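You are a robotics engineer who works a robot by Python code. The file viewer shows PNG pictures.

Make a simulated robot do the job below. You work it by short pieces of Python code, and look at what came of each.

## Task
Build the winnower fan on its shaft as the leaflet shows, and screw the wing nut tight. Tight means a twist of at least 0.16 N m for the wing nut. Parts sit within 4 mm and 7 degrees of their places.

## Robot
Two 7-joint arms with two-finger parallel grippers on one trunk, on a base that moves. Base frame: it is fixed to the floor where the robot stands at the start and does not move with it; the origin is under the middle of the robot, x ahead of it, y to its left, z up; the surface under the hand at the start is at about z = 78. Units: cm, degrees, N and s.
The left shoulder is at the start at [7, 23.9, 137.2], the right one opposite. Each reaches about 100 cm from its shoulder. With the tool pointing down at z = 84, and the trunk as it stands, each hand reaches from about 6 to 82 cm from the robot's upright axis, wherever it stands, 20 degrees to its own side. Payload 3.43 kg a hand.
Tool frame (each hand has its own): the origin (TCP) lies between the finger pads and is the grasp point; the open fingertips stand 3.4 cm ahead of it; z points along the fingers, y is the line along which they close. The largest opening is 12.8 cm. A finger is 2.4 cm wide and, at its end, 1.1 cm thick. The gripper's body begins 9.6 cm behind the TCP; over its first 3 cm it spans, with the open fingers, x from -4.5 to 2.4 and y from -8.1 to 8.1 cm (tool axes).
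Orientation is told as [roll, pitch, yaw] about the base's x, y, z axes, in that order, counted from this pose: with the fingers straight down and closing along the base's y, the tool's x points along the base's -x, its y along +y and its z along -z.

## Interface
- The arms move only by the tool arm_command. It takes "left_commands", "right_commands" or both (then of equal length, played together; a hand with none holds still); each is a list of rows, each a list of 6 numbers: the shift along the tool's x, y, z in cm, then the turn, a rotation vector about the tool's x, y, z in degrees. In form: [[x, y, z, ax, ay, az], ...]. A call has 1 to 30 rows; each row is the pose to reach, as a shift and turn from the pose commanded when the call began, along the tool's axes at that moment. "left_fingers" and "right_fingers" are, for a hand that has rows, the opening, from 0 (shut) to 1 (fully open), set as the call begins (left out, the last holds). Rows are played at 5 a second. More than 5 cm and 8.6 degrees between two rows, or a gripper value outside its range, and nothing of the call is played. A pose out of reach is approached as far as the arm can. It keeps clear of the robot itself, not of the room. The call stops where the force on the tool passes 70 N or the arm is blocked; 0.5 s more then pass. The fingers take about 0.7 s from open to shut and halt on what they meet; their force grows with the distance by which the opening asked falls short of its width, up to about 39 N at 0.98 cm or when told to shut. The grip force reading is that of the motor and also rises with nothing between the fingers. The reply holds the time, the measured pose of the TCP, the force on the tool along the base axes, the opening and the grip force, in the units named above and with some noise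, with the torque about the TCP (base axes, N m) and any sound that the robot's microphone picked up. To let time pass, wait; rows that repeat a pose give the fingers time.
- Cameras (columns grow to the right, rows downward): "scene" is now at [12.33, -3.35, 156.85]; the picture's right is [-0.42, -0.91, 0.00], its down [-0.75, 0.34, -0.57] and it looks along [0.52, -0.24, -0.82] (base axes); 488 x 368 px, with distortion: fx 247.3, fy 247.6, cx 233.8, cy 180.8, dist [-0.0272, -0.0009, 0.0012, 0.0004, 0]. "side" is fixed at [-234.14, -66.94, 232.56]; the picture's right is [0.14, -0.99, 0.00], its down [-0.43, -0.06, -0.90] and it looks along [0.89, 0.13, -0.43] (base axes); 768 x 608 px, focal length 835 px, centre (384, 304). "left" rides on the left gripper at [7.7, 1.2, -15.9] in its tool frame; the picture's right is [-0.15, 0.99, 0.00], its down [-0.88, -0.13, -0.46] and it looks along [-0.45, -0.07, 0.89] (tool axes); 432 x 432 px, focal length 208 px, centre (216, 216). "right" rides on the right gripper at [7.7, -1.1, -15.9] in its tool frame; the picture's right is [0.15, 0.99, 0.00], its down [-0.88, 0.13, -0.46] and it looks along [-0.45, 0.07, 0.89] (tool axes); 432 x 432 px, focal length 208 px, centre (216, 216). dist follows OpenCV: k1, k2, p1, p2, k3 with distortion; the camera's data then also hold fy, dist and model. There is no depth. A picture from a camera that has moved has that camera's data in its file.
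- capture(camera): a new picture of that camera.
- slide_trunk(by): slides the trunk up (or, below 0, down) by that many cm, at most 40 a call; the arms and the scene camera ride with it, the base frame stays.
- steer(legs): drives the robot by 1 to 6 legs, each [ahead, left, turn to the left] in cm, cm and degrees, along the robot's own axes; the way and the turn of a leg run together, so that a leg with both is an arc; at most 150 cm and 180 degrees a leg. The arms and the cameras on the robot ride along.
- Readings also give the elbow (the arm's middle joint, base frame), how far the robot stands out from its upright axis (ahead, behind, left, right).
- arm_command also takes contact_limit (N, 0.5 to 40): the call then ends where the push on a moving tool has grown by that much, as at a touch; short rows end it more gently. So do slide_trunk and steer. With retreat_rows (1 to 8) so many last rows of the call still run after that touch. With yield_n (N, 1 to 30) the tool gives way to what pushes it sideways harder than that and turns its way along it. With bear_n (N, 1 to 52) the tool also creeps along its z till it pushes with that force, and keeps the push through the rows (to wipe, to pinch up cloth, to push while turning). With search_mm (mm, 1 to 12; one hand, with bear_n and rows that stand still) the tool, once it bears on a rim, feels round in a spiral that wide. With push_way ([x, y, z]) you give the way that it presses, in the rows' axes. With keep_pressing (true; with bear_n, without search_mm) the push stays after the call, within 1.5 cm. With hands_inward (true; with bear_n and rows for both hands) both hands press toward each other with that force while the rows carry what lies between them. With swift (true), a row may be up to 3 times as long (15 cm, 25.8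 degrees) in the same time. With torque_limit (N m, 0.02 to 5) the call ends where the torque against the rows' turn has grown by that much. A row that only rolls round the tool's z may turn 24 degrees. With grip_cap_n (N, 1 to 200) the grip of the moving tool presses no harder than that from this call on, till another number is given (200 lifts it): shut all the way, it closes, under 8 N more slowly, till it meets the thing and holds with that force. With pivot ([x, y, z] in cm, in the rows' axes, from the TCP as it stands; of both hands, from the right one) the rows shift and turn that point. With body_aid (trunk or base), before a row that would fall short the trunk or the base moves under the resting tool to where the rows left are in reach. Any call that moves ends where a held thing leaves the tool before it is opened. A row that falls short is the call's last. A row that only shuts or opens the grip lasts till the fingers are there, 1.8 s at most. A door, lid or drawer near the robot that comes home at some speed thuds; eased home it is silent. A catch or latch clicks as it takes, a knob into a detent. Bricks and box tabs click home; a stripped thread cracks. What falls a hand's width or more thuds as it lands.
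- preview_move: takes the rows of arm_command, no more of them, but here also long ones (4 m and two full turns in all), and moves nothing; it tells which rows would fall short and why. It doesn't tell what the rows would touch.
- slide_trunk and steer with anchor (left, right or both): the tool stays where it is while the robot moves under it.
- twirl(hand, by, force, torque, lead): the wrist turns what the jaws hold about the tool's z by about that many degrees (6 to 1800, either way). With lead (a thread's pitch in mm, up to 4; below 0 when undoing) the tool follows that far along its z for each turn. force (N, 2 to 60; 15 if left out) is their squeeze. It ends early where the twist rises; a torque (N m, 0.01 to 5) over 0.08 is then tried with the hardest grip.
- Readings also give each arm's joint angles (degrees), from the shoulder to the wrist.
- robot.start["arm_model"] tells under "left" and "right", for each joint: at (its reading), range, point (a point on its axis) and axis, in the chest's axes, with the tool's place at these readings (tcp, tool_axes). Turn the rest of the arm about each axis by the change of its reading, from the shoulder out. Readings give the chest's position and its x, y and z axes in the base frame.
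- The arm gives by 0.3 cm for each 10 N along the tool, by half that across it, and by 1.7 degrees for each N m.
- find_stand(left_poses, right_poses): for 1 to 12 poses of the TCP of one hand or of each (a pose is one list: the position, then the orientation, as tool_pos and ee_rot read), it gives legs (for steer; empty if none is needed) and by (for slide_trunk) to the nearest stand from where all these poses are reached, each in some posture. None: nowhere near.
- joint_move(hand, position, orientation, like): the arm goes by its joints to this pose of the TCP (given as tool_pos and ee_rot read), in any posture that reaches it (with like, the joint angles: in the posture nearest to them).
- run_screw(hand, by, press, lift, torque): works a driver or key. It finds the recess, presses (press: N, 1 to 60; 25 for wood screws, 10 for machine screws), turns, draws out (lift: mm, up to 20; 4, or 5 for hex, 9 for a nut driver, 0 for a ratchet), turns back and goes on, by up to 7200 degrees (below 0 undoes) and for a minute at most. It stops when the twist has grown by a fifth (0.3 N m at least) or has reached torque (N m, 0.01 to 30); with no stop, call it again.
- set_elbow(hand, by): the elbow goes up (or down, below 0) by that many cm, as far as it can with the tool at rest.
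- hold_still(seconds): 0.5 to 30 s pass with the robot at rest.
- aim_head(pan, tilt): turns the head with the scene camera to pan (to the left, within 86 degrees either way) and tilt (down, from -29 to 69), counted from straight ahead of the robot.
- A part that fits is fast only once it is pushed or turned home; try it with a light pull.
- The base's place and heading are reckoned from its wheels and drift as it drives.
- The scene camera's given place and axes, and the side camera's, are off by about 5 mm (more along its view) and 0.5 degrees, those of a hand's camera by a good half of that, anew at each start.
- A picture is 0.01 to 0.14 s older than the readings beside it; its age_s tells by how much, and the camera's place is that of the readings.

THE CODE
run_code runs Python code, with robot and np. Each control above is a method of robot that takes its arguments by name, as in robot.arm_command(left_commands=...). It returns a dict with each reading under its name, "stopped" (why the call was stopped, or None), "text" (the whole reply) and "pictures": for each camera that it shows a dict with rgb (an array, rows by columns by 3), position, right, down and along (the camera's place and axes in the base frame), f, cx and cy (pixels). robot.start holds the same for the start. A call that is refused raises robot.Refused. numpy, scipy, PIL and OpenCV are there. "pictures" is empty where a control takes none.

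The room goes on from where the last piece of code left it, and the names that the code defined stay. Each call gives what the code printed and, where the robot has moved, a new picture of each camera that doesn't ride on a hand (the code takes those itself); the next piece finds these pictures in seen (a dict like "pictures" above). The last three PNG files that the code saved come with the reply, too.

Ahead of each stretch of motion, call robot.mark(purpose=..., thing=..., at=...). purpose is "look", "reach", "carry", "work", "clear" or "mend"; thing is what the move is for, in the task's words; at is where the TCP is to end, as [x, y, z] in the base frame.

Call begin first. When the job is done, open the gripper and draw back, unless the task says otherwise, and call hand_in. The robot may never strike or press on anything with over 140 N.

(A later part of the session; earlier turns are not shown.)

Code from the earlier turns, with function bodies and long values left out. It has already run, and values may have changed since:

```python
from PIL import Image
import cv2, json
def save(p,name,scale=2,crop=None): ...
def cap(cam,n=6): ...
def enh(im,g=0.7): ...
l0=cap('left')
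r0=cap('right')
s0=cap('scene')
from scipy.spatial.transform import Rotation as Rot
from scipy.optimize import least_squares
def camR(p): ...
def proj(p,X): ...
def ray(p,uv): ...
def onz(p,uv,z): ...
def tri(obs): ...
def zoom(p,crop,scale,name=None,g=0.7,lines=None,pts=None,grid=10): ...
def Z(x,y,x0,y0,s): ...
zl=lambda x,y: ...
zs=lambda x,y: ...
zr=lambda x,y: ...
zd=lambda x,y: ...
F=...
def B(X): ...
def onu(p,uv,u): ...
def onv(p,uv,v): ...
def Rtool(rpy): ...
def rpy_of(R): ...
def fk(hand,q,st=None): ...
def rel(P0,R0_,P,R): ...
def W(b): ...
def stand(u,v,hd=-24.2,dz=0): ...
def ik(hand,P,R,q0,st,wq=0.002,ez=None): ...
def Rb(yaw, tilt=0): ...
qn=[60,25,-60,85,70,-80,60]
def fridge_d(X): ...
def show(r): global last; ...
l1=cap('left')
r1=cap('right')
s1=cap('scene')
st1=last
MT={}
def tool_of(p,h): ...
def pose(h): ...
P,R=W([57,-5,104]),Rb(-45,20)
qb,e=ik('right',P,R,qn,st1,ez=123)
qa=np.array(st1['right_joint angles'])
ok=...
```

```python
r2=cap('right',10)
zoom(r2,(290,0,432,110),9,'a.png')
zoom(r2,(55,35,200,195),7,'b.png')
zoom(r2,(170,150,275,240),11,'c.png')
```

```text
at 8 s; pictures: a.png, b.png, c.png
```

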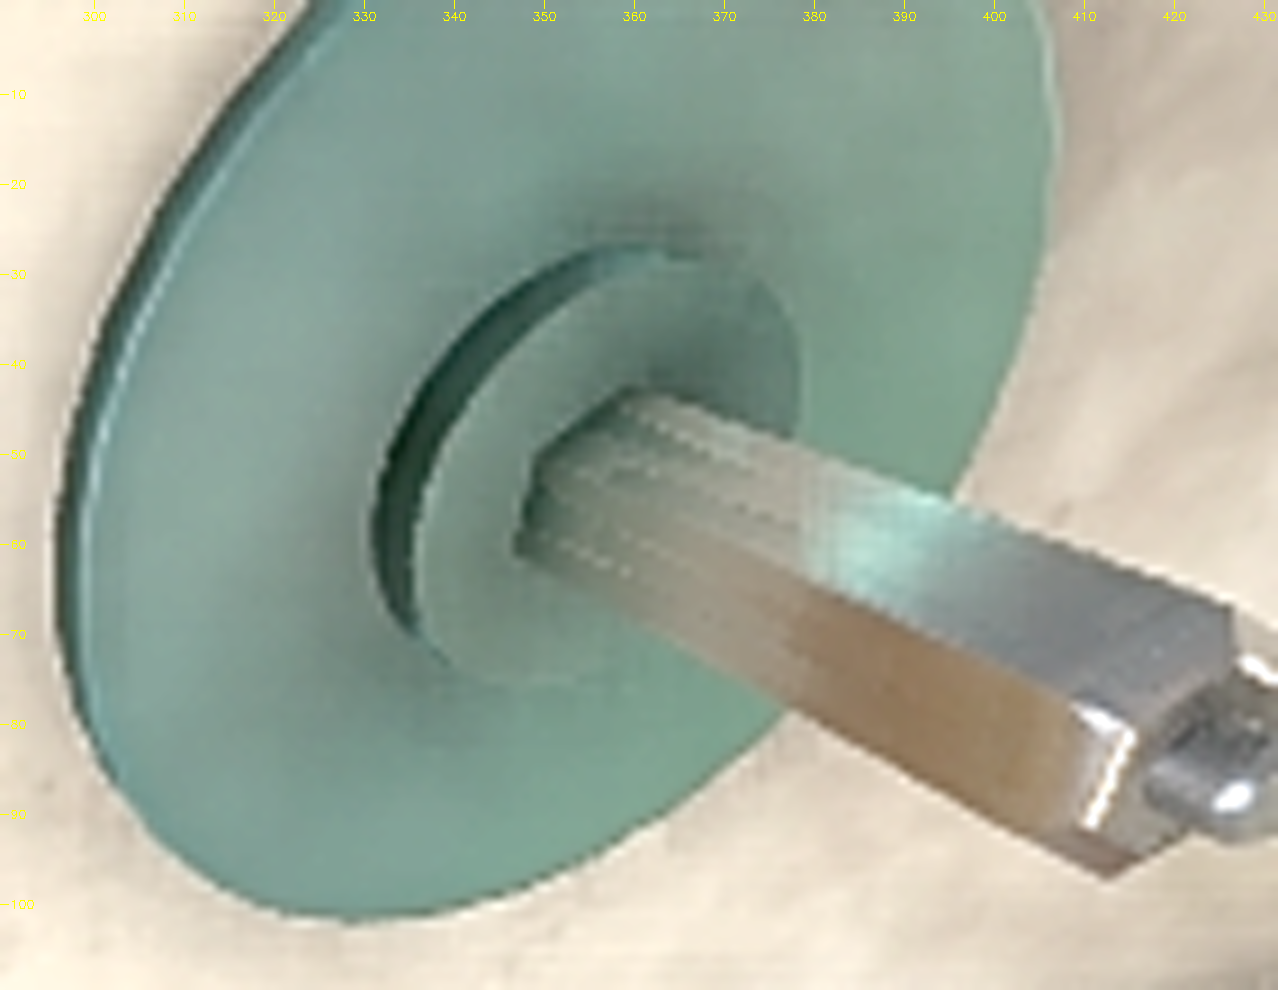

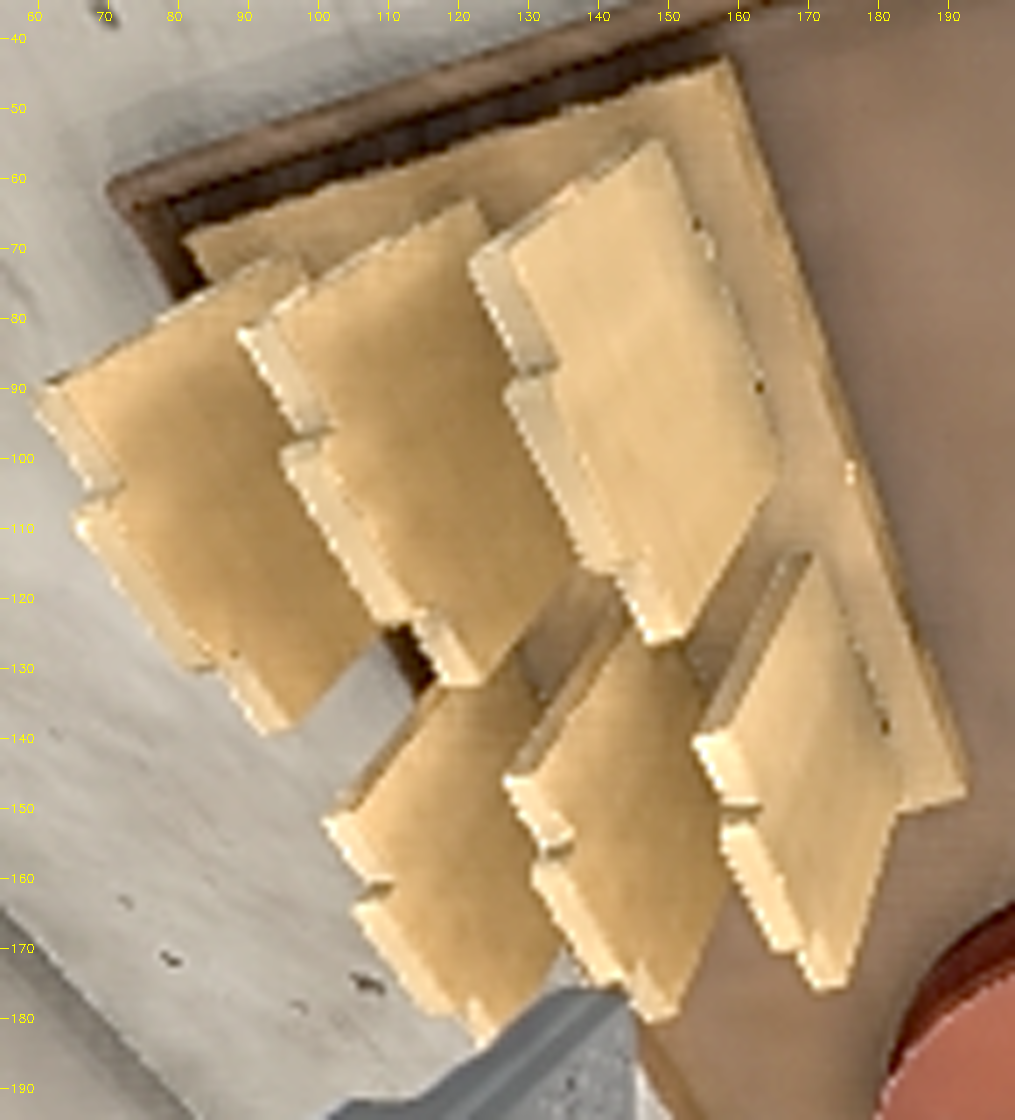

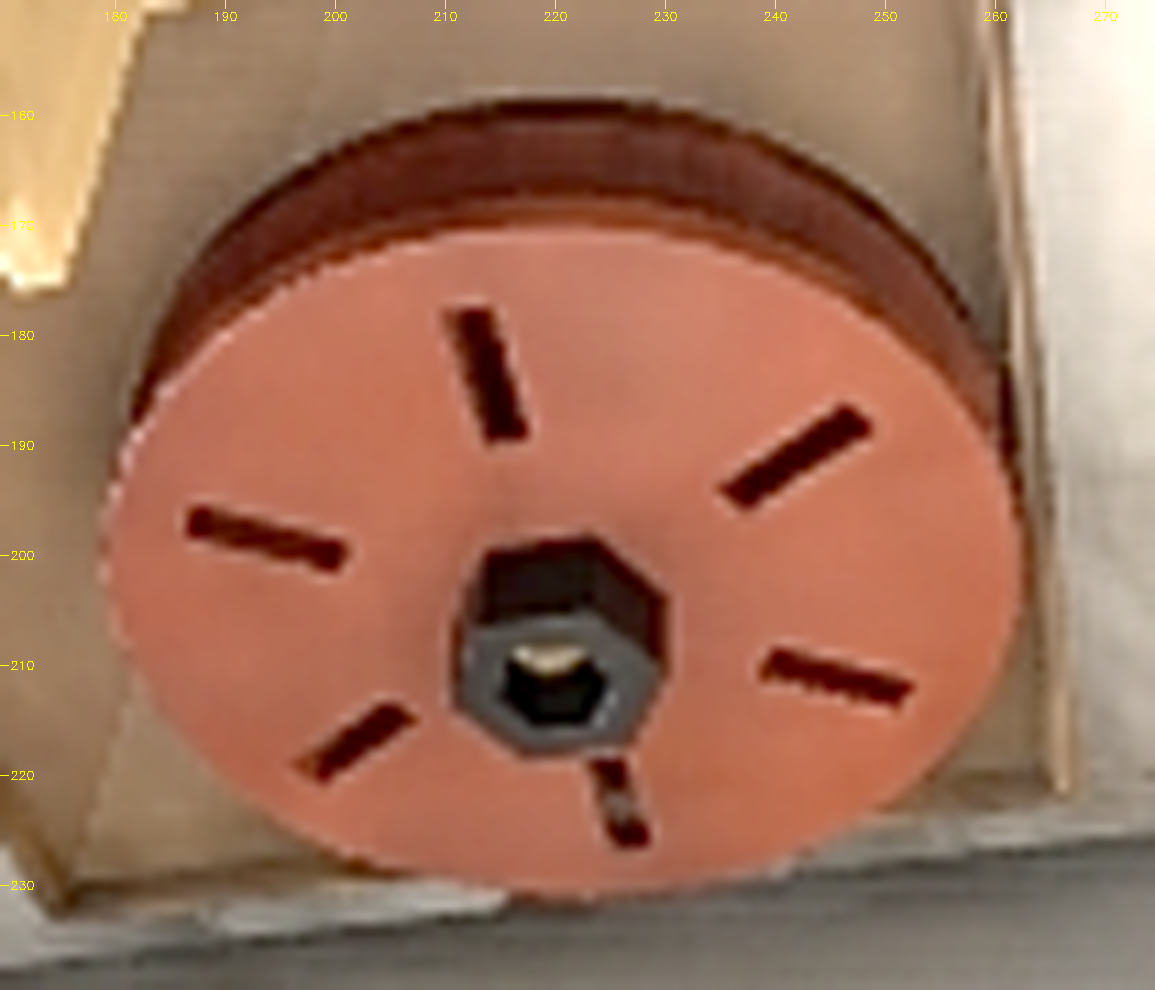

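```python
from scipy.spatial.transform import Slerp
from scipy.interpolate import PchipInterpolator
def curve(start,wps,step=3.5,astep=7.0,n=None,ease=True):
    Ps=np.array([start[0]]+[w[0] for w in wps],float); Rs=Rot.from_matrix([start[1]]+[w[1] for w in wps])
    d=np.maximum(np.linalg.norm(np.diff(Ps,axis=0),axis=1)/step,np.degrees((Rs[:-1].inv()*Rs[1:]).magnitude())/astep)+1e-6
    t=np.r_[0,np.cumsum(d)]
    if n is None: n=max(1,int(np.ceil(t[-1]*(1.15 if ease else 1)))+(1 if ease else 0))
    s=np.arange(1,n+1)/n
    if ease and n>2:
        w=np.ones(n); w[0]=0.55; w[-1]=0.35; w[-2]=min(w[-2],0.75); s=np.cumsum(w)/w.sum()
    s=np.clip(s*t[-1],0,t[-1])
    P=PchipInterpolator(t,Ps)(s) if len(t)>2 else Ps[0]+np.outer(s/t[-1],Ps[1]-Ps[0])
    return list(zip(P,Slerp(t,Rs)(s).as_matrix()))
def rows_of(start,poses): return [[float(x) for x in rel(start[0],start[1],P,R)] for P,R in poses]
def simarm(h,poses,st,every=3):
    q=np.array(st[h+'_joint angles'])
    for i,(P,R) in enumerate(poses):
        q,e=ik(h,P,R,q,st)
        if i%every==0 or i==len(poses)-1:
            pts=fk(h,q,st)[2]; print(h,i,q.round(0),round(e,1),'tcp',B(P).round(0),'elbow',B(pts[3]).round(0),'wrist',B(pts[5]).round(0),fridge_d(pts[3]).round(0))
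zc=lambda x,y:Z(x,y,170,150,11)
S=np.array([onz(r2,zc(*p),83.2) for p in [(487,374),(267,538),(355,742),(618,800),(836,678),(796,456)]]); C=S.mean(0); print(C,np.linalg.norm(S-C,axis=1),np.degrees(np.arctan2(*(S-C)[:,1::-1].T))%60)
sl=pose('left'); sr=pose('right')
Rg=Rb(-53.9,30); Pg=np.array([C[0],C[1],84.1])-Rg[:,2]*7.0
Lobs=(W([49.3,27.8,87.4]),Rb(-99.2,70))
lw=[(W([53,28.5,103]),Rb(-70,28)),Lobs]
cl=curve(sl,lw); n=len(cl); cr=curve(sr,[(Pg,Rg)],n=n); print(n)
simarm('left',cl,last); simarm('right',cr,last)
print(robot.preview_move(left_commands=rows_of(sl,cl),right_commands=rows_of(sr,cr))['text'])
for P,R in cl:
    print([np.linalg.norm((B(P+R@np.array([0,y,3.4]))-np.array([53.1,13.6,0]))[:2]).round(0) for y in (-7.5,7.5)],(P+R[:,2]*3.4)[2].round(0),end='; ')
```

```text
[ 65.36 -39.49  83.2 ] [6.01 5.99 6.01 5.91 5.98 6.03] [36.51 37.15 37.06 36.58 36.37 36.47]
19
left 0 [ 78.  11. -82.  87.  77. -94.  72.] 0.0 tcp [ 59.  24. 108.] elbow [ 47.  56. 129.] wrist [ 59.  25. 131.] 99.0
left 3 [ 77.  18. -84. 103.  69. -88.  65.] 0.0 tcp [ 57.  27. 107.] elbow [ 46.  62. 128.] wrist [ 53.  29. 130.] 104.0
left 6 [ 74.  25. -86. 114.  60. -79.  56.] 0.0 tcp [ 54.  28. 105.] elbow [ 44.  67. 126.] wrist [ 48.  33. 127.] 109.0
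left 9 [ 70.  31. -89. 120.  49. -68.  45.] 0.0 tcp [ 53.  28. 103.] elbow [ 41.  71. 124.] wrist [ 45.  37. 123.] 113.0
left 12 [ 60.  39. -90. 120.  38. -45.  36.] 0.0 tcp [51. 28. 98.] elbow [ 36.  76. 119.] wrist [ 43.  43. 115.] 118.0
left 15 [ 52.  41. -95. 109.  32. -15.  25.] 0.0 tcp [50. 28. 92.] elbow [ 32.  77. 116.] wrist [ 43.  47. 104.] 120.0
left 18 [  50.   38. -101.   95.   28.   10.   21.] 0.0 tcp [49. 28. 87.] elbow [ 32.  75. 114.] wrist [44. 49. 95.] 118.0
right 0 [ 55.  52. -62. 116.  51. -94.  76.] 0.0 tcp [ 58.  -5. 104.] elbow [ 29. -29. 122.] wrist [ 50.  -2. 126.] 14.0
right 3 [ 54.  50. -63. 111.  47. -91.  75.] 0.0 tcp [ 60.  -6. 101.] elbow [ 30. -28. 121.] wrist [ 52.  -2. 123.] 15.0
right 6 [ 54.  48. -64. 105.  44. -87.  75.] 0.0 tcp [63. -6. 99.] elbow [ 31. -26. 120.] wrist [ 54.  -2. 121.] 16.0
right 9 [ 53.  45. -65.  99.  40. -84.  74.] 0.0 tcp [66. -6. 97.] elbow [ 32. -25. 119.] wrist [ 56.  -2. 118.] 18.0
right 12 [ 53.  42. -66.  92.  37. -80.  74.] 0.0 tcp [68. -7. 94.] elbow [ 33. -23. 118.] wrist [ 59.  -2. 115.] 19.0
right 15 [ 52.  39. -66.  85.  34. -76.  74.] 0.0 tcp [71. -7. 92.] elbow [ 34. -21. 117.] wrist [ 61.  -2. 113.] 21.0
right 18 [ 52.  37. -67.  79.  33. -73.  73.] 0.0 tcp [73. -7. 90.] elbow [ 34. -20. 116.] wrist [ 63.  -2. 111.] 23.0
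every row is in reach
[np.float64(7.0), np.float64(19.0)] 104.0; [np.float64(6.0), np.float64(20.0)] 104.0; [np.float64(6.0), np.float64(20.0)] 104.0; [np.float64(6.0), np.float64(21.0)] 103.0; [np.float64(6.0), np.float64(21.0)] 103.0; [np.float64(7.0), np.float64(21.0)] 102.0; [np.float64(8.0), np.float64(21.0)] 102.0; [np.float64(8.0), np.float64(21.0)] 101.0; [np.float64(9.0), np.float64(20.0)] 100.0; [np.float64(10.0), np.float64(20.0)] 100.0; [np.float64(10.0), np.float64(19.0)] 99.0; [np.float64(11.0), np.float64(18.0)] 97.0; [np.float64(11.0), np.float64(18.0)] 96.0; [np.float64(12.0), np.float64(17.0)] 94.0; [np.float64(12.0), np.float64(16.0)] 93.0; [np.float64(13.0), np.float64(15.0)] 91.0; [np.float64(13.0), np.float64(15.0)] 89.0; [np.float64(14.0), np.float64(14.0)] 87.0; [np.float64(14.0), np.float64(14.0)] 86.0;
at 8 s; pictures: scene, side
```

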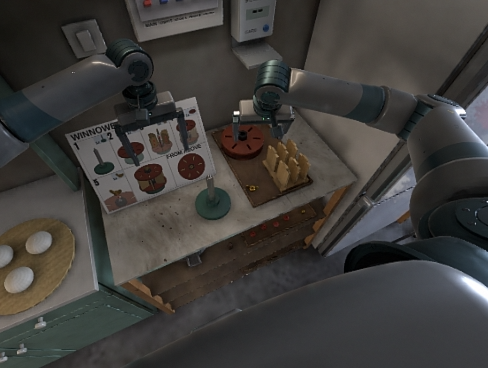

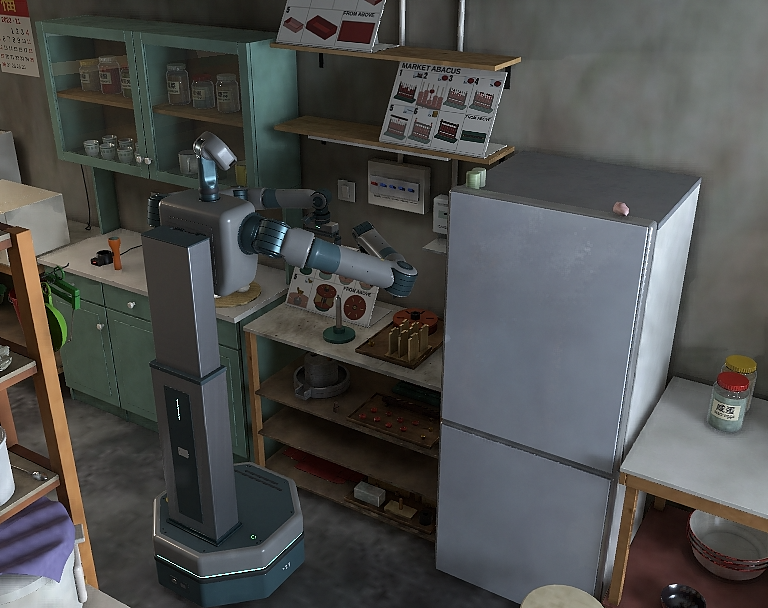

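```python
cc=tri([(s0,np.array([73,246.5])),(s1,np.array([98,283]))]); print(B(cc[0]),cc[1])
cc2=tri([(l0,np.array([407,107])),(s1,np.array([98,283]))]); print(B(cc2[0]),cc2[1])
if cc[0][2]<86:
    robot.mark(purpose='reach',thing='first disc',at=list(Pg))
    show(robot.arm_command(left_commands=rows_of(sl,cl),right_commands=rows_of(sr,cr),right_fingers=0.47))
    r3=cap('right',10); l3=cap('left',10); s3=cap('scene',6); st3=last
    save(enh(r3['rgb']),'a.png',2.5); save(enh(l3['rgb']),'b.png',2.5); print(tool_of(r3,'right')[0],Pg)
```

```text
[41.03 53.47 80.88] [array([-0.1, -2.2]), array([1.1, 2.1])]
[40.87 52.72 82.41] [array([1.7, 1.7]), array([1.5, 0.3])]
clock: 12.6
left_tool_pos: [56.39, 5.56, 87.8]
left_ee_rot: [0.7, -69.8, -99.8]
left_ft_force: [0.9, -0.4, -0.3]
left_wrist_torque: [0.02, 0.01, -0.01]
left_grip_width: 12.81
left_gripper_force: 0.1
left_joint angles: [49.8, 38.9, -100.8, 96.9, 30.5, 8.8, 17.8]
left_elbow: [59.83, 56.3, 113.97]
right_tool_pos: [63.16, -36.57, 90.11]
right_ee_rot: [0.0, -29.7, -53.6]
right_ft_force: [0.1, 0.1, 0.5]
right_wrist_torque: [-0.02, -0.03, 0.0]
right_grip_width: 6.04
right_gripper_force: 0.0
right_joint angles: [51.4, 37.2, -65.5, 80.3, 32.0, -73.7, 73.2]
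right_elbow: [22.64, -32.3, 116.12]
left joints allow a turn about the tool's z of: [280.0, -190.0]
right joints allow a turn about the tool's z of: [170.0, -280.0]
trunk travel left (down, up): [-85.2, 8.8]
robot x, y, heading: [9.21, 25.54, -23.9]
stands out: [78.9, 29.9, 56.2, 56.1]
chest position: [9.99, 25.69, 137.22]
chest axes: [[0.9125, -0.4091, -0.0039], [0.4091, 0.9125, 0.0002], [0.0035, -0.0018, 1.0]]
head pan, tilt: [-24.7, 55.0]
[ 63.13 -36.7   90.06] [ 63.3  -36.66  90.16]
at 13 s; pictures: scene, side, a.png, b.png
```

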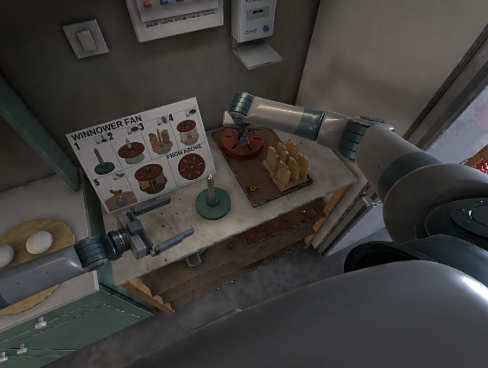

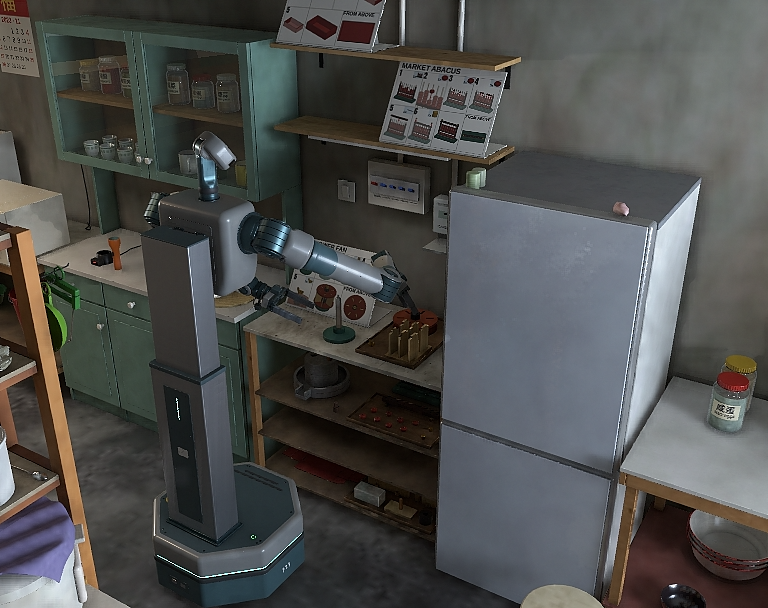

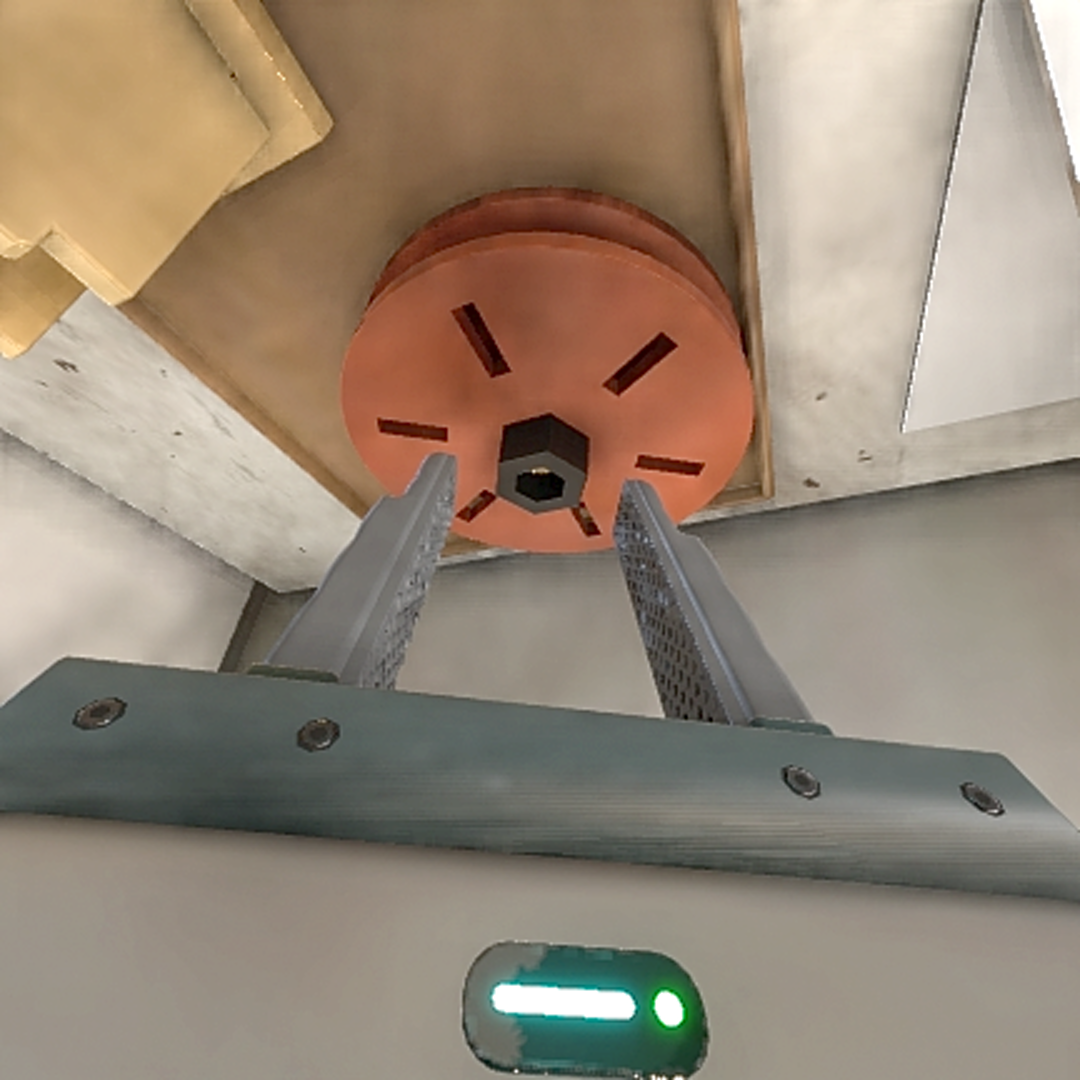

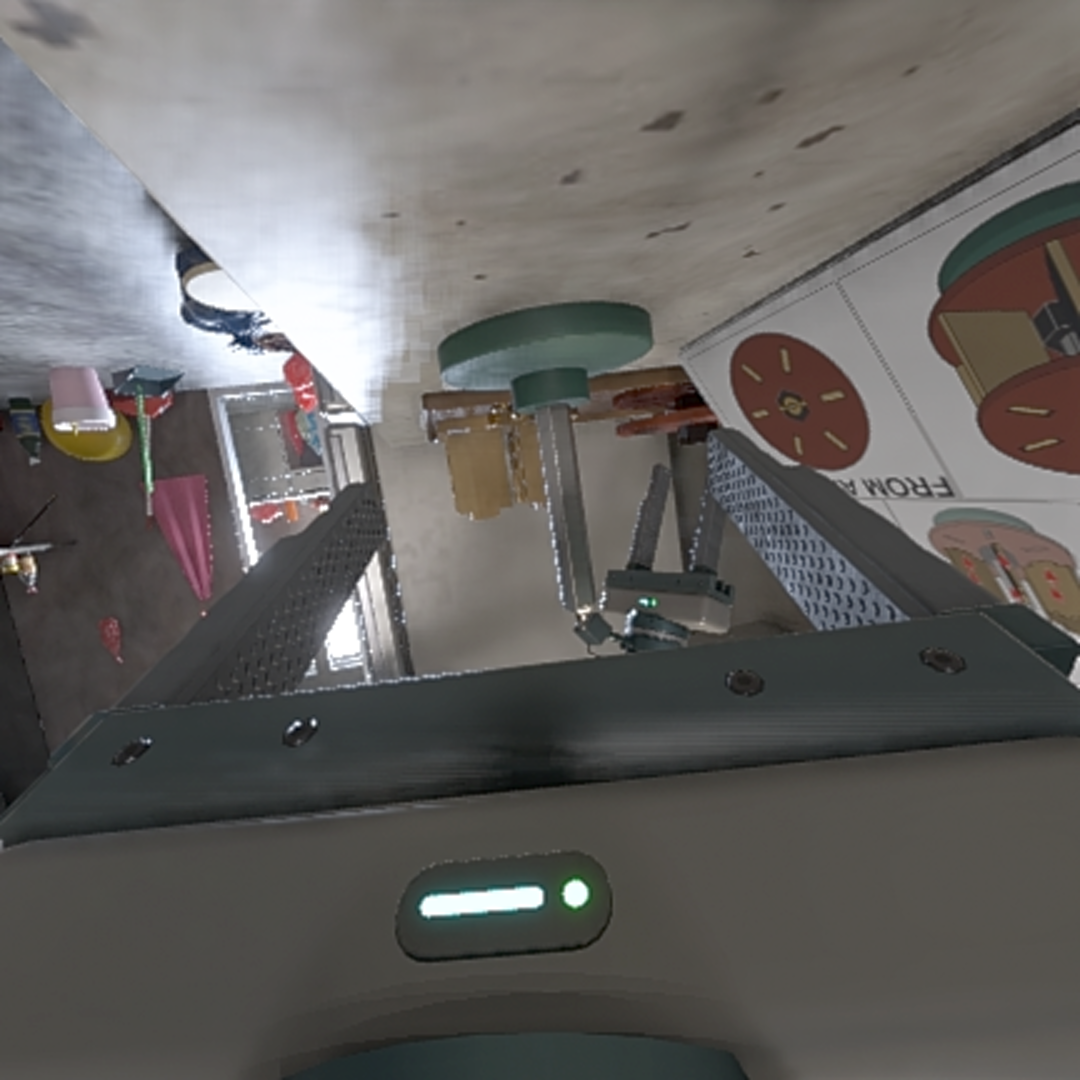

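```python
from scipy.ndimage import map_coordinates, gaussian_filter1d
def ngon(n,r,a0=0): a=np.radians(a0)+np.arange(n)*2*np.pi/n; return np.stack([r*np.cos(a),r*np.sin(a)],1)
def hexa(af): return ngon(6,af/np.sqrt(3),30)   # flats face 0,60,...
def rect(x0,x1,y0,y1): return np.array([[x0,y0],[x1,y0],[x1,y1],[x0,y1]],float)
def T(R,t,X): return np.asarray(X)@R.T+t
def Rz(a): return Rot.from_euler('z',a,degrees=True).as_matrix()
def solid(poly,z0,z1,R=np.eye(3),t=np.zeros(3)):
    e=np.roll(poly,-1,0)-poly; n=np.stack([e[:,1],-e[:,0],0*e[:,0]],1); n/=np.linalg.norm(n,axis=1)[:,None]
    d=(n[:,:2]*poly).sum(1); n=np.vstack([n,[0,0,1],[0,0,-1]]); d=np.r_[d,z1,-z0]
    n=n@R.T; return n,d+n@t
def hidden(c,X,sol,eps=0.02):
    h=np.zeros(len(X),bool); D=X-c
    for n,d in sol:
        a=D@n.T; b=(d-eps-n@c)[None,:]
        with np.errstate(divide='ignore',invalid='ignore'): tt=b/a
        t0=np.max(np.where(a<0,tt,0),1); t1=np.min(np.where(a>0,tt,1),1)
        h|=(np.maximum(t0,0)<np.minimum(t1,1))
    return h
def seg(a,b,n,m=0.15):
    a=np.array(a,float);b=np.array(b,float); s=np.linspace(m,1-m,n) if n>1 else np.array([.5])
    return np.hstack([a+np.outer(s,b-a),np.tile(b-a,(n,1))])
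def loop(poly,z,n,m=0.2):
    n=[n]*len(poly) if np.isscalar(n) else n
    return np.vstack([seg([*poly[i],z],[*poly[(i+1)%len(poly)],z],n[i],m) for i in range(len(poly))])
def circ(r,z,n):
    a=np.arange(n)*2*np.pi/n; return np.stack([r*np.cos(a),r*np.sin(a),z+0*a,-np.sin(a),np.cos(a),0*a],1)
def TE(R,t,E): return np.hstack([E[:,:3]@R.T+t,E[:,3:]@R.T])
def grip_solids(P,R,w):
    s=[solid(rect(-4.5,2.6,-8.3,8.3),-15,-9.3,R,P)]
    for g in (-1,1):
        y=sorted([g*(w/2-0.12),g*(w/2+1.25)]); s.append(solid(rect(-1.35,1.35,*y),-10,3.55,R,P))
        y=sorted([g*(w/2-0.12),g*(w/2+1.9)]); s.append(solid(rect(-1.45,1.45,*y),-10,1.2,R,P))
    return s
def measure(p,E,rad,thr=4):
    uv=proj(p,E[:,:3]); tv=proj(p,E[:,:3]+E[:,3:]*1e-3/np.linalg.norm(E[:,3:],axis=1)[:,None])-uv; tv/=np.linalg.norm(tv,axis=1)[:,None]+1e-12
    nv=np.stack([-tv[:,1],tv[:,0]],1); s=np.arange(-rad-1.5,rad+1.51,0.125)
    im=p['rgb'].astype(float); prof=0
    for k in (-0.7,0,0.7):
        q=uv[:,None,:]+nv[:,None,:]*s[None,:,None]+tv[:,None,:]*k
        prof=prof+np.stack([map_coordinates(im[...,c],[q[...,1],q[...,0]],order=1,mode='nearest') for c in range(3)],-1)/3
    g=np.linalg.norm(gaussian_filter1d(prof,4,axis=1,order=1),axis=2)*8
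    pk=np.zeros_like(g,bool); pk[:,1:-1]=(g[:,1:-1]>=g[:,:-2])&(g[:,1:-1]>g[:,2:]); pk&=(np.abs(s)<=rad)[None]
    sc=np.where(pk,g*np.exp(-0.5*(s/(0.7*rad))**2)[None],0); i=sc.argmax(1); ar=np.arange(len(E)); i=np.clip(i,1,len(s)-2)
    a,b,c=g[ar,i-1],g[ar,i],g[ar,i+1]; off=s[i]+0.125*0.5*(a-c)/np.minimum(a-2*b+c,-1e-9)
    H,Wd=im.shape[:2]; ok=(sc.max(1)>0)&(b>thr)&(uv[:,0]>3)&(uv[:,0]<Wd-4)&(uv[:,1]>3)&(uv[:,1]<H-4)&(((E[:,:3]-p['position'])@camR(p)[2])>1)
    return uv+nv*off[:,None],nv,ok,np.minimum(1,b/15)
G={}  # all fitted values
for c in ('left','right','scene'):
    for i in range(6): G[f'{c}{i}']=0.
G.update(ox=0.,oy=0.,oa=0.)
def cal(p,c,g=None,old=False,vid=None):
    g=g or G; q=dict(p); R=camR(p); d=np.array([g[f'{c}{i}'] for i in range(6)]) if c in('left','right','scene') else np.zeros(6)
    if vid is not None: d=d+np.array([g.get(f'{vid}_{i}',0) for i in range(6)])
    pos=p['position']+R.T@d[:3]; R=Rot.from_rotvec(d[3:],degrees=True).as_matrix()@R
    if old:
        Q=Rz(g['oa']); c0=np.array([55,-25,0]); pos=Q@(pos-c0)+c0+np.array([g['ox'],g['oy'],0]); R=R@Q.T
    q.update(position=pos,right=R[0],down=R[1],along=R[2]); return q
def fit(model,views,free,prior={},rads=(3,2,1.5,1.2),g=None,verbose=True,pts=None,thr=4):
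    # model(g,view)->(edges,solids); views: list of dict(p,c,old,occ,id)
    g=dict(g or G); pri={k:(v if isinstance(v,tuple) else (g[k],v)) for k,v in prior.items()}
    for rad in rads:
        obs=[]
        for v in views:
            q=cal(v['p'],v['c'],g,v.get('old'),v.get('id')); E,sol=model(g,v)
            tg,nv,ok,w=measure(q,E,rad,thr); ok&=~hidden(q['position'],E[:,:3],sol+v.get('occ',[])); obs.append((tg[ok],nv[ok],ok,w[ok]*v.get('w',1)))
        def f(x,split=False):
            h=dict(g); h.update(zip(free,x)); r=[]
            for v,(tg,nv,ok,w) in zip(views,obs):
                q=cal(v['p'],v['c'],h,v.get('old'),v.get('id')); E=model(h,v,False)[0]
                r.append(((proj(q,E[ok,:3])-tg)*nv).sum(1)*w/0.3)
            if split: return r
            if pts: r.append(pts(h))
            r=np.concatenate(r); r=np.sign(r)*np.sqrt(np.log1p(r*r))
            return np.r_[r,[(h[k]-m)/s for k,(m,s) in pri.items()]]
        s=least_squares(f,[g[k] for k in free],diff_step=None,x_scale='jac',max_nfev=15); g.update(zip(free,s.x))
    if verbose:
        sd=np.sqrt(np.diag(np.linalg.pinv(s.jac.T@s.jac)))
        print(' '.join(f'{k}={g[k]:.2f}({d:.2f})' for k,d in zip(free,sd) if '_' not in k))
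        print('n,med px',[(len(r),round(float(np.median(np.abs(r)))*0.3,2) if len(r) else None) for r in f(s.x,True)])
    return g
def overlay(model,v,g,scale=None,name=None,crop=None,flip=False):
    q=cal(v['p'],v['c'],g,v.get('old'),v.get('id')); E,sol=model(g,v); E=E[~hidden(q['position'],E[:,:3],sol+v.get('occ',[]))]
    uv=proj(q,E[:,:3]); H,Wd=q['rgb'].shape[:2]
    if crop is None: crop=(max(0,uv[:,0].min()-8),max(0,uv[:,1].min()-8),min(Wd,uv[:,0].max()+8),min(H,uv[:,1].max()+8))
    crop=[int(c) for c in crop]; scale=scale or min(12,int(1100/max(crop[2]-crop[0],crop[3]-crop[1])))
    im=zoom(q,crop,scale)
    for a in uv: cv2.circle(im,(int(((a[0]-crop[0]+.5)*scale-.5)*16),int(((a[1]-crop[1]+.5)*scale-.5)*16)),22,(0,255,255),-1,cv2.LINE_AA,4)
    if flip: im=np.ascontiguousarray(im[::-1,::-1])
    if name: Image.fromarray(im).save(name)
    return im
def view(p,c,w=None,**k):
    occ=grip_solids(*tool_of(p,c),w) if w is not None else []
    return dict(p=p,c=c,occ=occ,**k)
G.update(dR=9.,si=4.65,so=7.35,sw=0.68,hA=3.2,hH=2.0,iA=1.66,dT=0.6, ax=65.36,ay=-39.49,az=83.2,aa=36.6,
         sx=53.9,sy=-9.4,bR=6.,bz=80.,tz=78.,cR=2.2,cz=82.0,xA=1.6,xa=5.,xz=94.6)
RZ6=[Rz(60*k) for k in range(6)]
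def disc_model(g,R,t,sol=True,under=False):
    sl_=loop(rect(g['si'],g['so'],-g['sw']/2,g['sw']/2),0,[5,1,5,1])
    E=[circ(g['dR'],0,60),loop(hexa(g['hA']),g['hH'],3),loop(hexa(g['hA']),0,3),loop(hexa(g['iA']),g['hH'],2,0.3)]+[TE(Q,0,sl_) for Q in RZ6]
    if under:
        E+=[circ(g['dR'],-g['dT'],60)]+[TE(Q,np.array([0,0,-g['dT']]),sl_) for Q in RZ6]
    S=[solid(hexa(g['hA']),0,g['hH'],R,t),solid(ngon(48,g['dR']),-g['dT'],0,R,t)] if sol else []
    return TE(R,t,np.vstack(E)),S
def stand_model(g,sol=True):
    R=Rz(g['xa']); t=np.array([g['sx'],g['sy'],0]); H=hexa(g['xA'])
    E=[circ(g['bR'],g['bz'],60),circ(g['bR'],g['tz'],60),circ(g['cR'],g['cz'],24),circ(g['cR'],g['bz'],24),loop(H,g['cz'],2,0.3)]+[seg([*h,g['cz']],[*h,g['xz']],14,0.06) for h in H]
    S=[solid(ngon(48,g['bR']),g['tz'],g['bz'],R,t),solid(ngon(32,g['cR']),g['bz'],g['cz'],R,t),solid(H,g['cz'],g['xz']+0.3,R,t)] if sol else []
    return TE(R,t,np.vstack(E)),S
mdisc=lambda g,v,sol=True: disc_model(g,Rz(g['aa']),np.array([g['ax'],g['ay'],g['az']]),sol)
mstand=lambda g,v,sol=True: stand_model(g,sol)
Vr2,Vr3,Vl3,Vl1=view(r2,'right',12.8),view(r3,'right',6.04),view(l3,'left',12.8),view(l1,'left',12.8)
g=fit(mdisc,[Vr2,Vr3],['ax','ay','az','aa','dR','si','so','sw','hA','hH','iA'],rads=(4,3,2,1.5,1.2))
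overlay(mdisc,Vr3,g,name='a.png')
zoom(l3,(165,110,295,265),7,'b.png')
overlay(mstand,Vr2,G,name='c.png');
```

```text
ax=65.96(0.04) ay=-39.99(0.04) az=82.42(0.06) aa=36.58(0.07) dR=9.34(0.02) si=4.54(0.03) so=7.73(0.03) sw=0.91(0.02) hA=4.05(0.03) hH=2.13(0.02) iA=2.09(0.05)
n,med px [(170, 0.14), (83, 0.19)]
at 13 s; pictures: a.png, b.png, c.png
```

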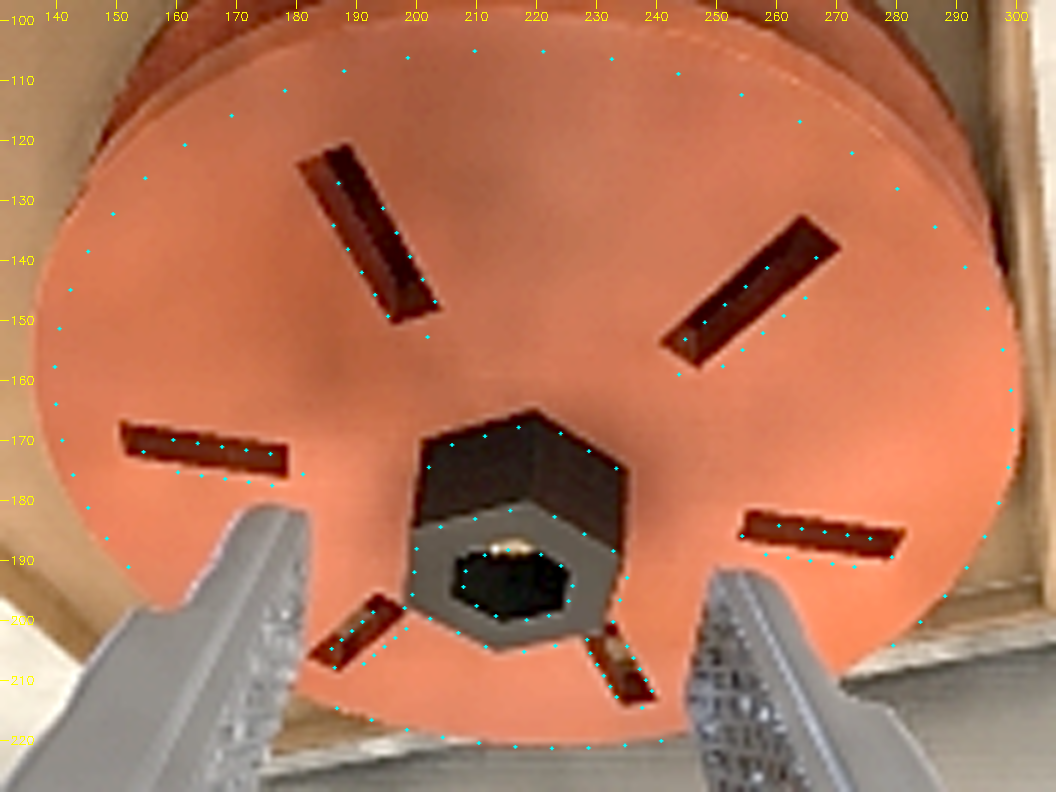

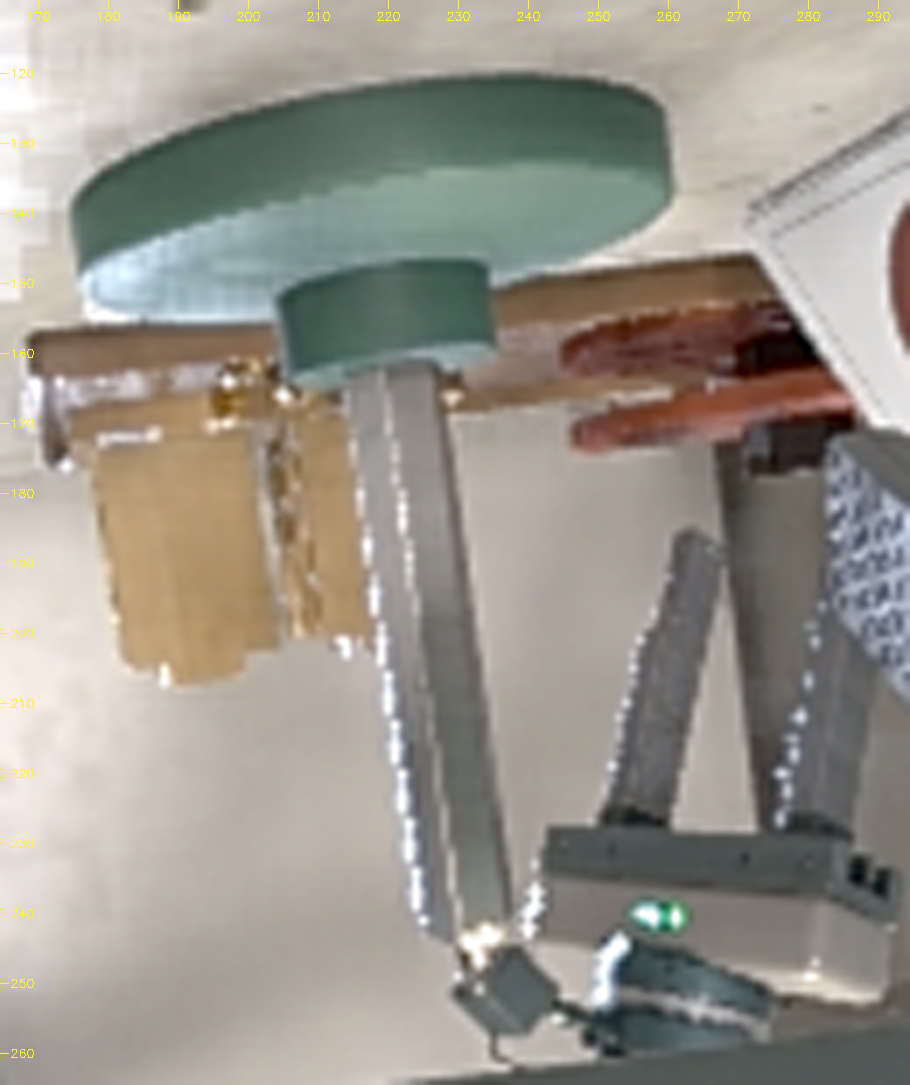

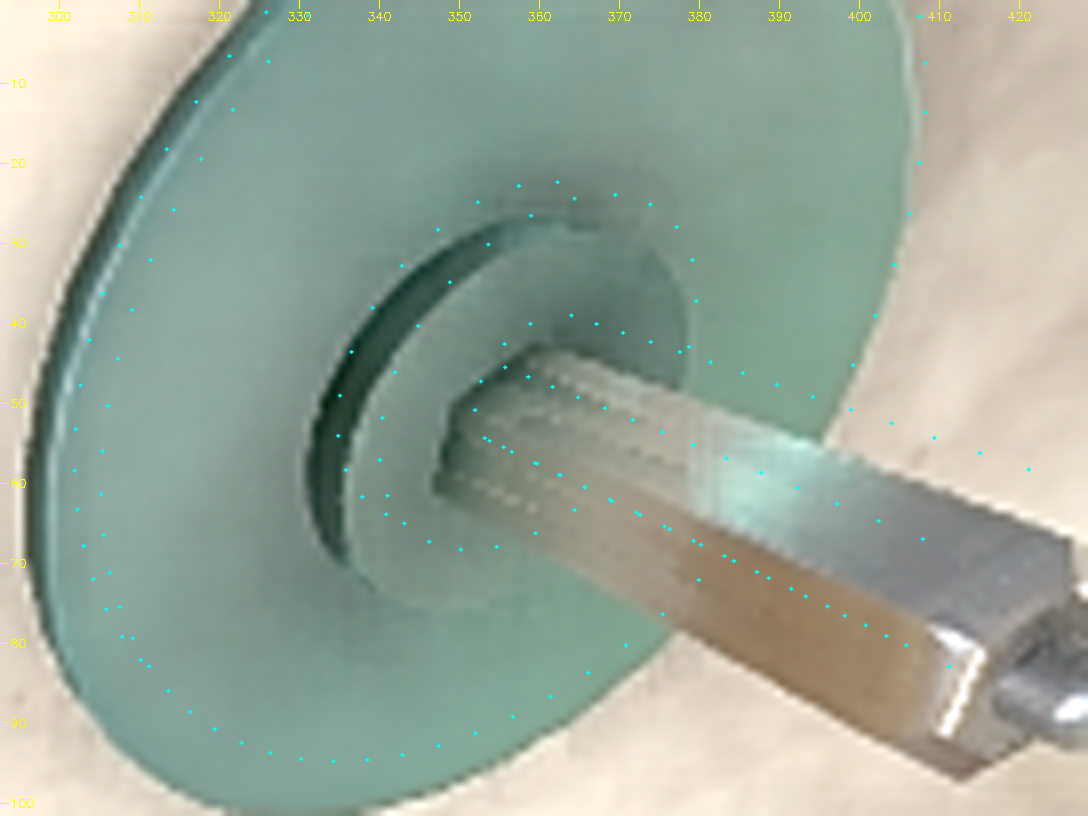

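```python
z3=lambda x,y:Z(x,y,131,97,6)
Vl0,Vr0,Vr1=view(l0,'left',12.8,old=True),view(r0,'right',12.8,old=True),view(r1,'right',12.8)
Vs0,Vs3=view(s0,'scene',old=True),view(s3,'scene')
ang={'A':120,'B':180,'C':240,'D':300,'E':0,'F':60}
pr2=dict(zip('ABCDEF',[zc(*p) for p in [(487,374),(267,538),(355,742),(618,800),(836,678),(796,456)]]))
pr3=dict(zip('ABCDEF',[z3(*p) for p in [(368,232),(205,448),(358,631),(620,663),(822,534),(750,291)]]))
st_pts={'a':[(Vl0,zl(733,449)),(Vr2,Z(675,249,0,0,2.5)),(Vl1,Z(288,394,0,0,2.5)),(Vs0,zs(512,635))],
 'b':[(Vl0,zl(924,683)),(Vr2,Z(783,317,0,0,2.5)),(Vs0,zs(341,514))],
 'c':[(Vl0,Z(657,316,0,0,2.5)),(Vl3,Z(662,122,0,0,2.5)),(Vl1,Z(595,243,0,0,2.5))],
 'd':[(Vl0,Z(586,265,0,0,2.5)),(Vl3,Z(570,177,0,0,2.5)),(Vl1,Z(505,228,0,0,2.5))],
 'e':[(Vl0,Z(644,404,0,0,2.5)),(Vl3,Z(820,136,0,0,2.5)),(Vl1,Z(622,334,0,0,2.5))]}
for k,o in st_pts.items():
    print(k,[onz(v['p'],uv,78)[:2] for v,uv in o]); G['p_x'+k],G['p_y'+k]=onz(o[0][0]['p'],o[0][1],78)[:2]
def cv(v,g): return cal(v['p'],v['c'],g,v.get('old'),v.get('id'))
G['sr']=6.0
def ptres(h):
    r=[]
    for k in 'ABCDEF':
        X=np.array([h['ax'],h['ay'],h['az']])+Rz(h['aa']+ang[k])@np.array([h['sr'],0,0])
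        for v,uv in ((Vr2,pr2[k]),(Vr3,pr3[k]),(Vl0,F[k][0]),(Vs0,F[k][1]),(Vr0,F[k][2])): r+=list(proj(cv(v,h),X)[0]-uv)
    X=np.array([h['sx'],h['sy'],h['cz']])
    for v,uv in ((Vr2,(355.5,53)),(Vl3,(221,162.5)),(Vl1,(150.5,129.5)),(Vl0,(173,117))): r+=list((proj(cv(v,h),X)[0]-uv)*0.4)
    return np.array(r)/0.4
def stres(h):
    r=[]
    for k,o in st_pts.items():
        for v,uv in o: r+=list(proj(cv(v,h),[h['p_x'+k],h['p_y'+k],h['tz']])[0]-uv)
    return np.array(r)/0.5
campri={f'{c}{i}':(0,(0.3 if i<3 else 0.3)*(1.7 if c=='scene' else 1)) for c in('left','right','scene') for i in range(6)}
campri.update(ox=(0,1),oy=(0,1),oa=(0,1))
free=list(campri)+['ax','ay','az','aa','sr','sx','sy','cz','tz']+[k for k in G if k.startswith('p_')]
def f(x):
    h=dict(G); h.update(zip(free,x)); return np.r_[ptres(h),stres(h),[(h[k]-m)/s for k,(m,s) in campri.items()]]
s=least_squares(f,[G[k] for k in free],loss='soft_l1'); G.update(zip(free,s.x)); sd=np.sqrt(np.diag(np.linalg.pinv(s.jac.T@s.jac)))
print(' '.join(f'{k}={G[k]:.2f}({d:.2f})' for k,d in zip(free,sd))); print((s.fun*0.4).round(1))
```

```text
a [array([ 53.84, -21.53]), array([ 54.2 , -21.35]), array([ 53.83, -21.52]), array([ 54.54, -21.81])]
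b [array([ 62.36, -17.39]), array([ 62.87, -17.12]), array([ 62.96, -17.66])]
c [array([58.34,  6.5 ]), array([61.34,  8.64]), array([58.27,  6.48])]
d [array([53.86,  1.22]), array([58.92,  7.42]), array([53.75,  1.23])]
e [array([65.24,  5.05]), array([65.5 ,  6.12]), array([65.1 ,  5.11])]
left0=-1.43(0.44) left1=2.08(0.55) left2=1.16(0.47) left3=0.05(0.28) left4=-0.10(0.29) left5=-1.25(0.31) right0=-0.42(0.42) right1=0.77(0.53) right2=2.40(0.28) right3=-0.03(0.14) right4=0.54(0.16) right5=-0.24(0.26) scene0=0.09(0.46) scene1=-0.43(0.64) scene2=0.56(0.63) scene3=-0.46(0.42) scene4=-0.10(0.32) scene5=-0.12(0.38) ox=-0.59(0.20) oy=-0.72(0.21) oa=0.39(0.25) ax=65.96(0.37) ay=-41.03(0.35) az=82.98(0.54) aa=36.10(0.27) sr=5.85(0.04) sx=55.20(0.45) sy=-12.25(0.36) cz=82.79(0.80) tz=78.08(0.46) p_xa=55.13(0.40) p_ya=-23.32(0.33) p_xb=63.65(0.42) p_yb=-19.27(0.32) p_xc=60.01(0.46) p_yc=4.47(0.35) p_xd=55.54(0.46) p_yd=-0.73(0.34) p_xe=65.39(0.49) p_ye=1.08(0.35)
[-0.1 -0.3  0.5  0.5  0.1 -0.1  0.  -0.   0.3  0.2 -0.  -0.5  0.1 -0.3 -0.3 -0.  -0.1 -0.2 -0.2 -0.1 -0.1 -0.4  0.  -0.1 -0.2  0.2 -0.1  0.1 -0.4
 -0.1  0.1  0.1 -0.   0.3  0.1 -0.   0.   0.1 -0.1  0.3  0.2 -0.2  0.  -0.1  0.3 -0.1  0.1  0.2 -0.   0.5 -0.1 -0.2 -0.7  0.2 -0.1 -0.4  0.1 -0.
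  0.4  0.6  0.7  0.2  5.8 -2.9 -0.8 -0.2 -0.5 -0.6  0.1 -0.1 -0.4 -0.3  0.4  0.5 -0.  -0.1  0.3 -0.1 -0.1 -0.   0.2 -0.3  0.   0.2 -0.2  0.1  0.5
  0.2  0.2  0.5 -6.7 18.6  0.7  0.9 -7.3 -4.3  0.4 -0.2 -8.7 -0.4 -1.9  2.8  1.5  0.1 -0.1 -1.7 -0.6  1.   3.2 -0.   0.7 -0.3  0.1 -0.3  0.4 -0.4
 -0.1 -0.1 -0.2 -0.3  0.2]
at 13 s; pictures: none, as the robot has not moved
```

```python
for k in campri: G[k]=0.
for k in 'cde': st_pts[k]=[o for o in st_pts[k] if o[0] is not Vl3]
def runpts():
    global s
    free=list(campri)+['ax','ay','az','aa','sr','sx','sy','cz','tz']+[k for k in G if k.startswith('p_')]
    def f(x):
        h=dict(G); h.update(zip(free,x)); return np.r_[ptres(h),stres(h),[(h[k]-m)/s for k,(m,s) in campri.items()]]
    s=least_squares(f,[G[k] for k in free]); G.update(zip(free,s.x)); sd=np.sqrt(np.diag(np.linalg.pinv(s.jac.T@s.jac)))
    print(' '.join(f'{k}={G[k]:.2f}({d:.2f})' for k,d in zip(free,sd) if not k.startswith('p_'))); print((s.fun*0.4).round(1))
runpts()
def rectify(q,z,x0,x1,y0,y1,res=0.05):
    xs=np.arange(x1,x0,-res); ys=np.arange(y1,y0,-res); Y,X=np.meshgrid(ys,xs)
    P=np.stack([X.ravel(),Y.ravel(),np.full(X.size,z)],1); uv=proj(q,P); uv[((P-q['position'])@camR(q)[2])<0.5]=-100
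    uv=uv.astype(np.float32).reshape(*X.shape,2)
    return enh(cv2.remap(q['rgb'],uv[...,0],uv[...,1],cv2.INTER_CUBIC))
Image.fromarray(np.hstack([rectify(cv(v,G),G['tz'],45,72,-14,16) for v in (Vl1,Vl3)])).save('a.png')
```

```text
left0=-0.04(0.21) left1=0.20(0.21) left2=0.22(0.20) left3=0.11(0.23) left4=-0.03(0.21) left5=-0.12(0.19) right0=0.17(0.20) right1=0.06(0.19) right2=0.86(0.14) right3=-0.37(0.11) right4=-0.12(0.11) right5=0.05(0.19) scene0=-0.09(0.43) scene1=0.08(0.43) scene2=-0.24(0.41) scene3=0.02(0.27) scene4=0.09(0.27) scene5=0.16(0.33) ox=0.07(0.11) oy=-0.06(0.10) oa=0.33(0.16) ax=65.42(0.16) ay=-39.25(0.20) az=82.96(0.23) aa=36.75(0.21) sr=5.90(0.03) sx=54.43(0.18) sy=-10.23(0.18) cz=81.98(0.21) tz=78.52(0.28)
[-0.1 -0.3  0.5  0.3  0.1 -0.   0.2  0.1  0.1 -0.   0.  -0.4  0.1 -0.2 -0.1 -0.1  0.1 -0.2 -0.  -0.1 -0.1 -0.2 -0.   0.2  0.   0.  -0.  -0.1 -0.1
 -0.2  0.1  0.2 -0.   0.6  0.  -0.1 -0.  -0.1  0.1  0.1  0.1 -0.2  0.1 -0.1  0.2  0.1 -0.   0.1 -0.   0.2 -0.2 -0.3 -0.6 -0.  -0.2 -0.1  0.   0.1
  0.2  0.3 -0.3  0.1 -0.2  0.3  0.3 -0.1  0.2  0.1 -0.2 -0.   0.  -0.1  0.   0.2 -0.2  0.1 -0.1  0.   0.  -0.1 -0.1 -0.  -0.2  0.1  0.1 -0.2 -0.
 -0.1  0.   0.1 -0.1 -0.1  0.1  0.  -0.   0.3  0.3  0.1 -0.  -0.2  0.2  0.1  1.1 -0.5 -0.2  0.1 -0.1  0.1 -0.2  0.   0.1  0.1  0.  -0.   0.1]
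at 13 s; pictures: a.png
```

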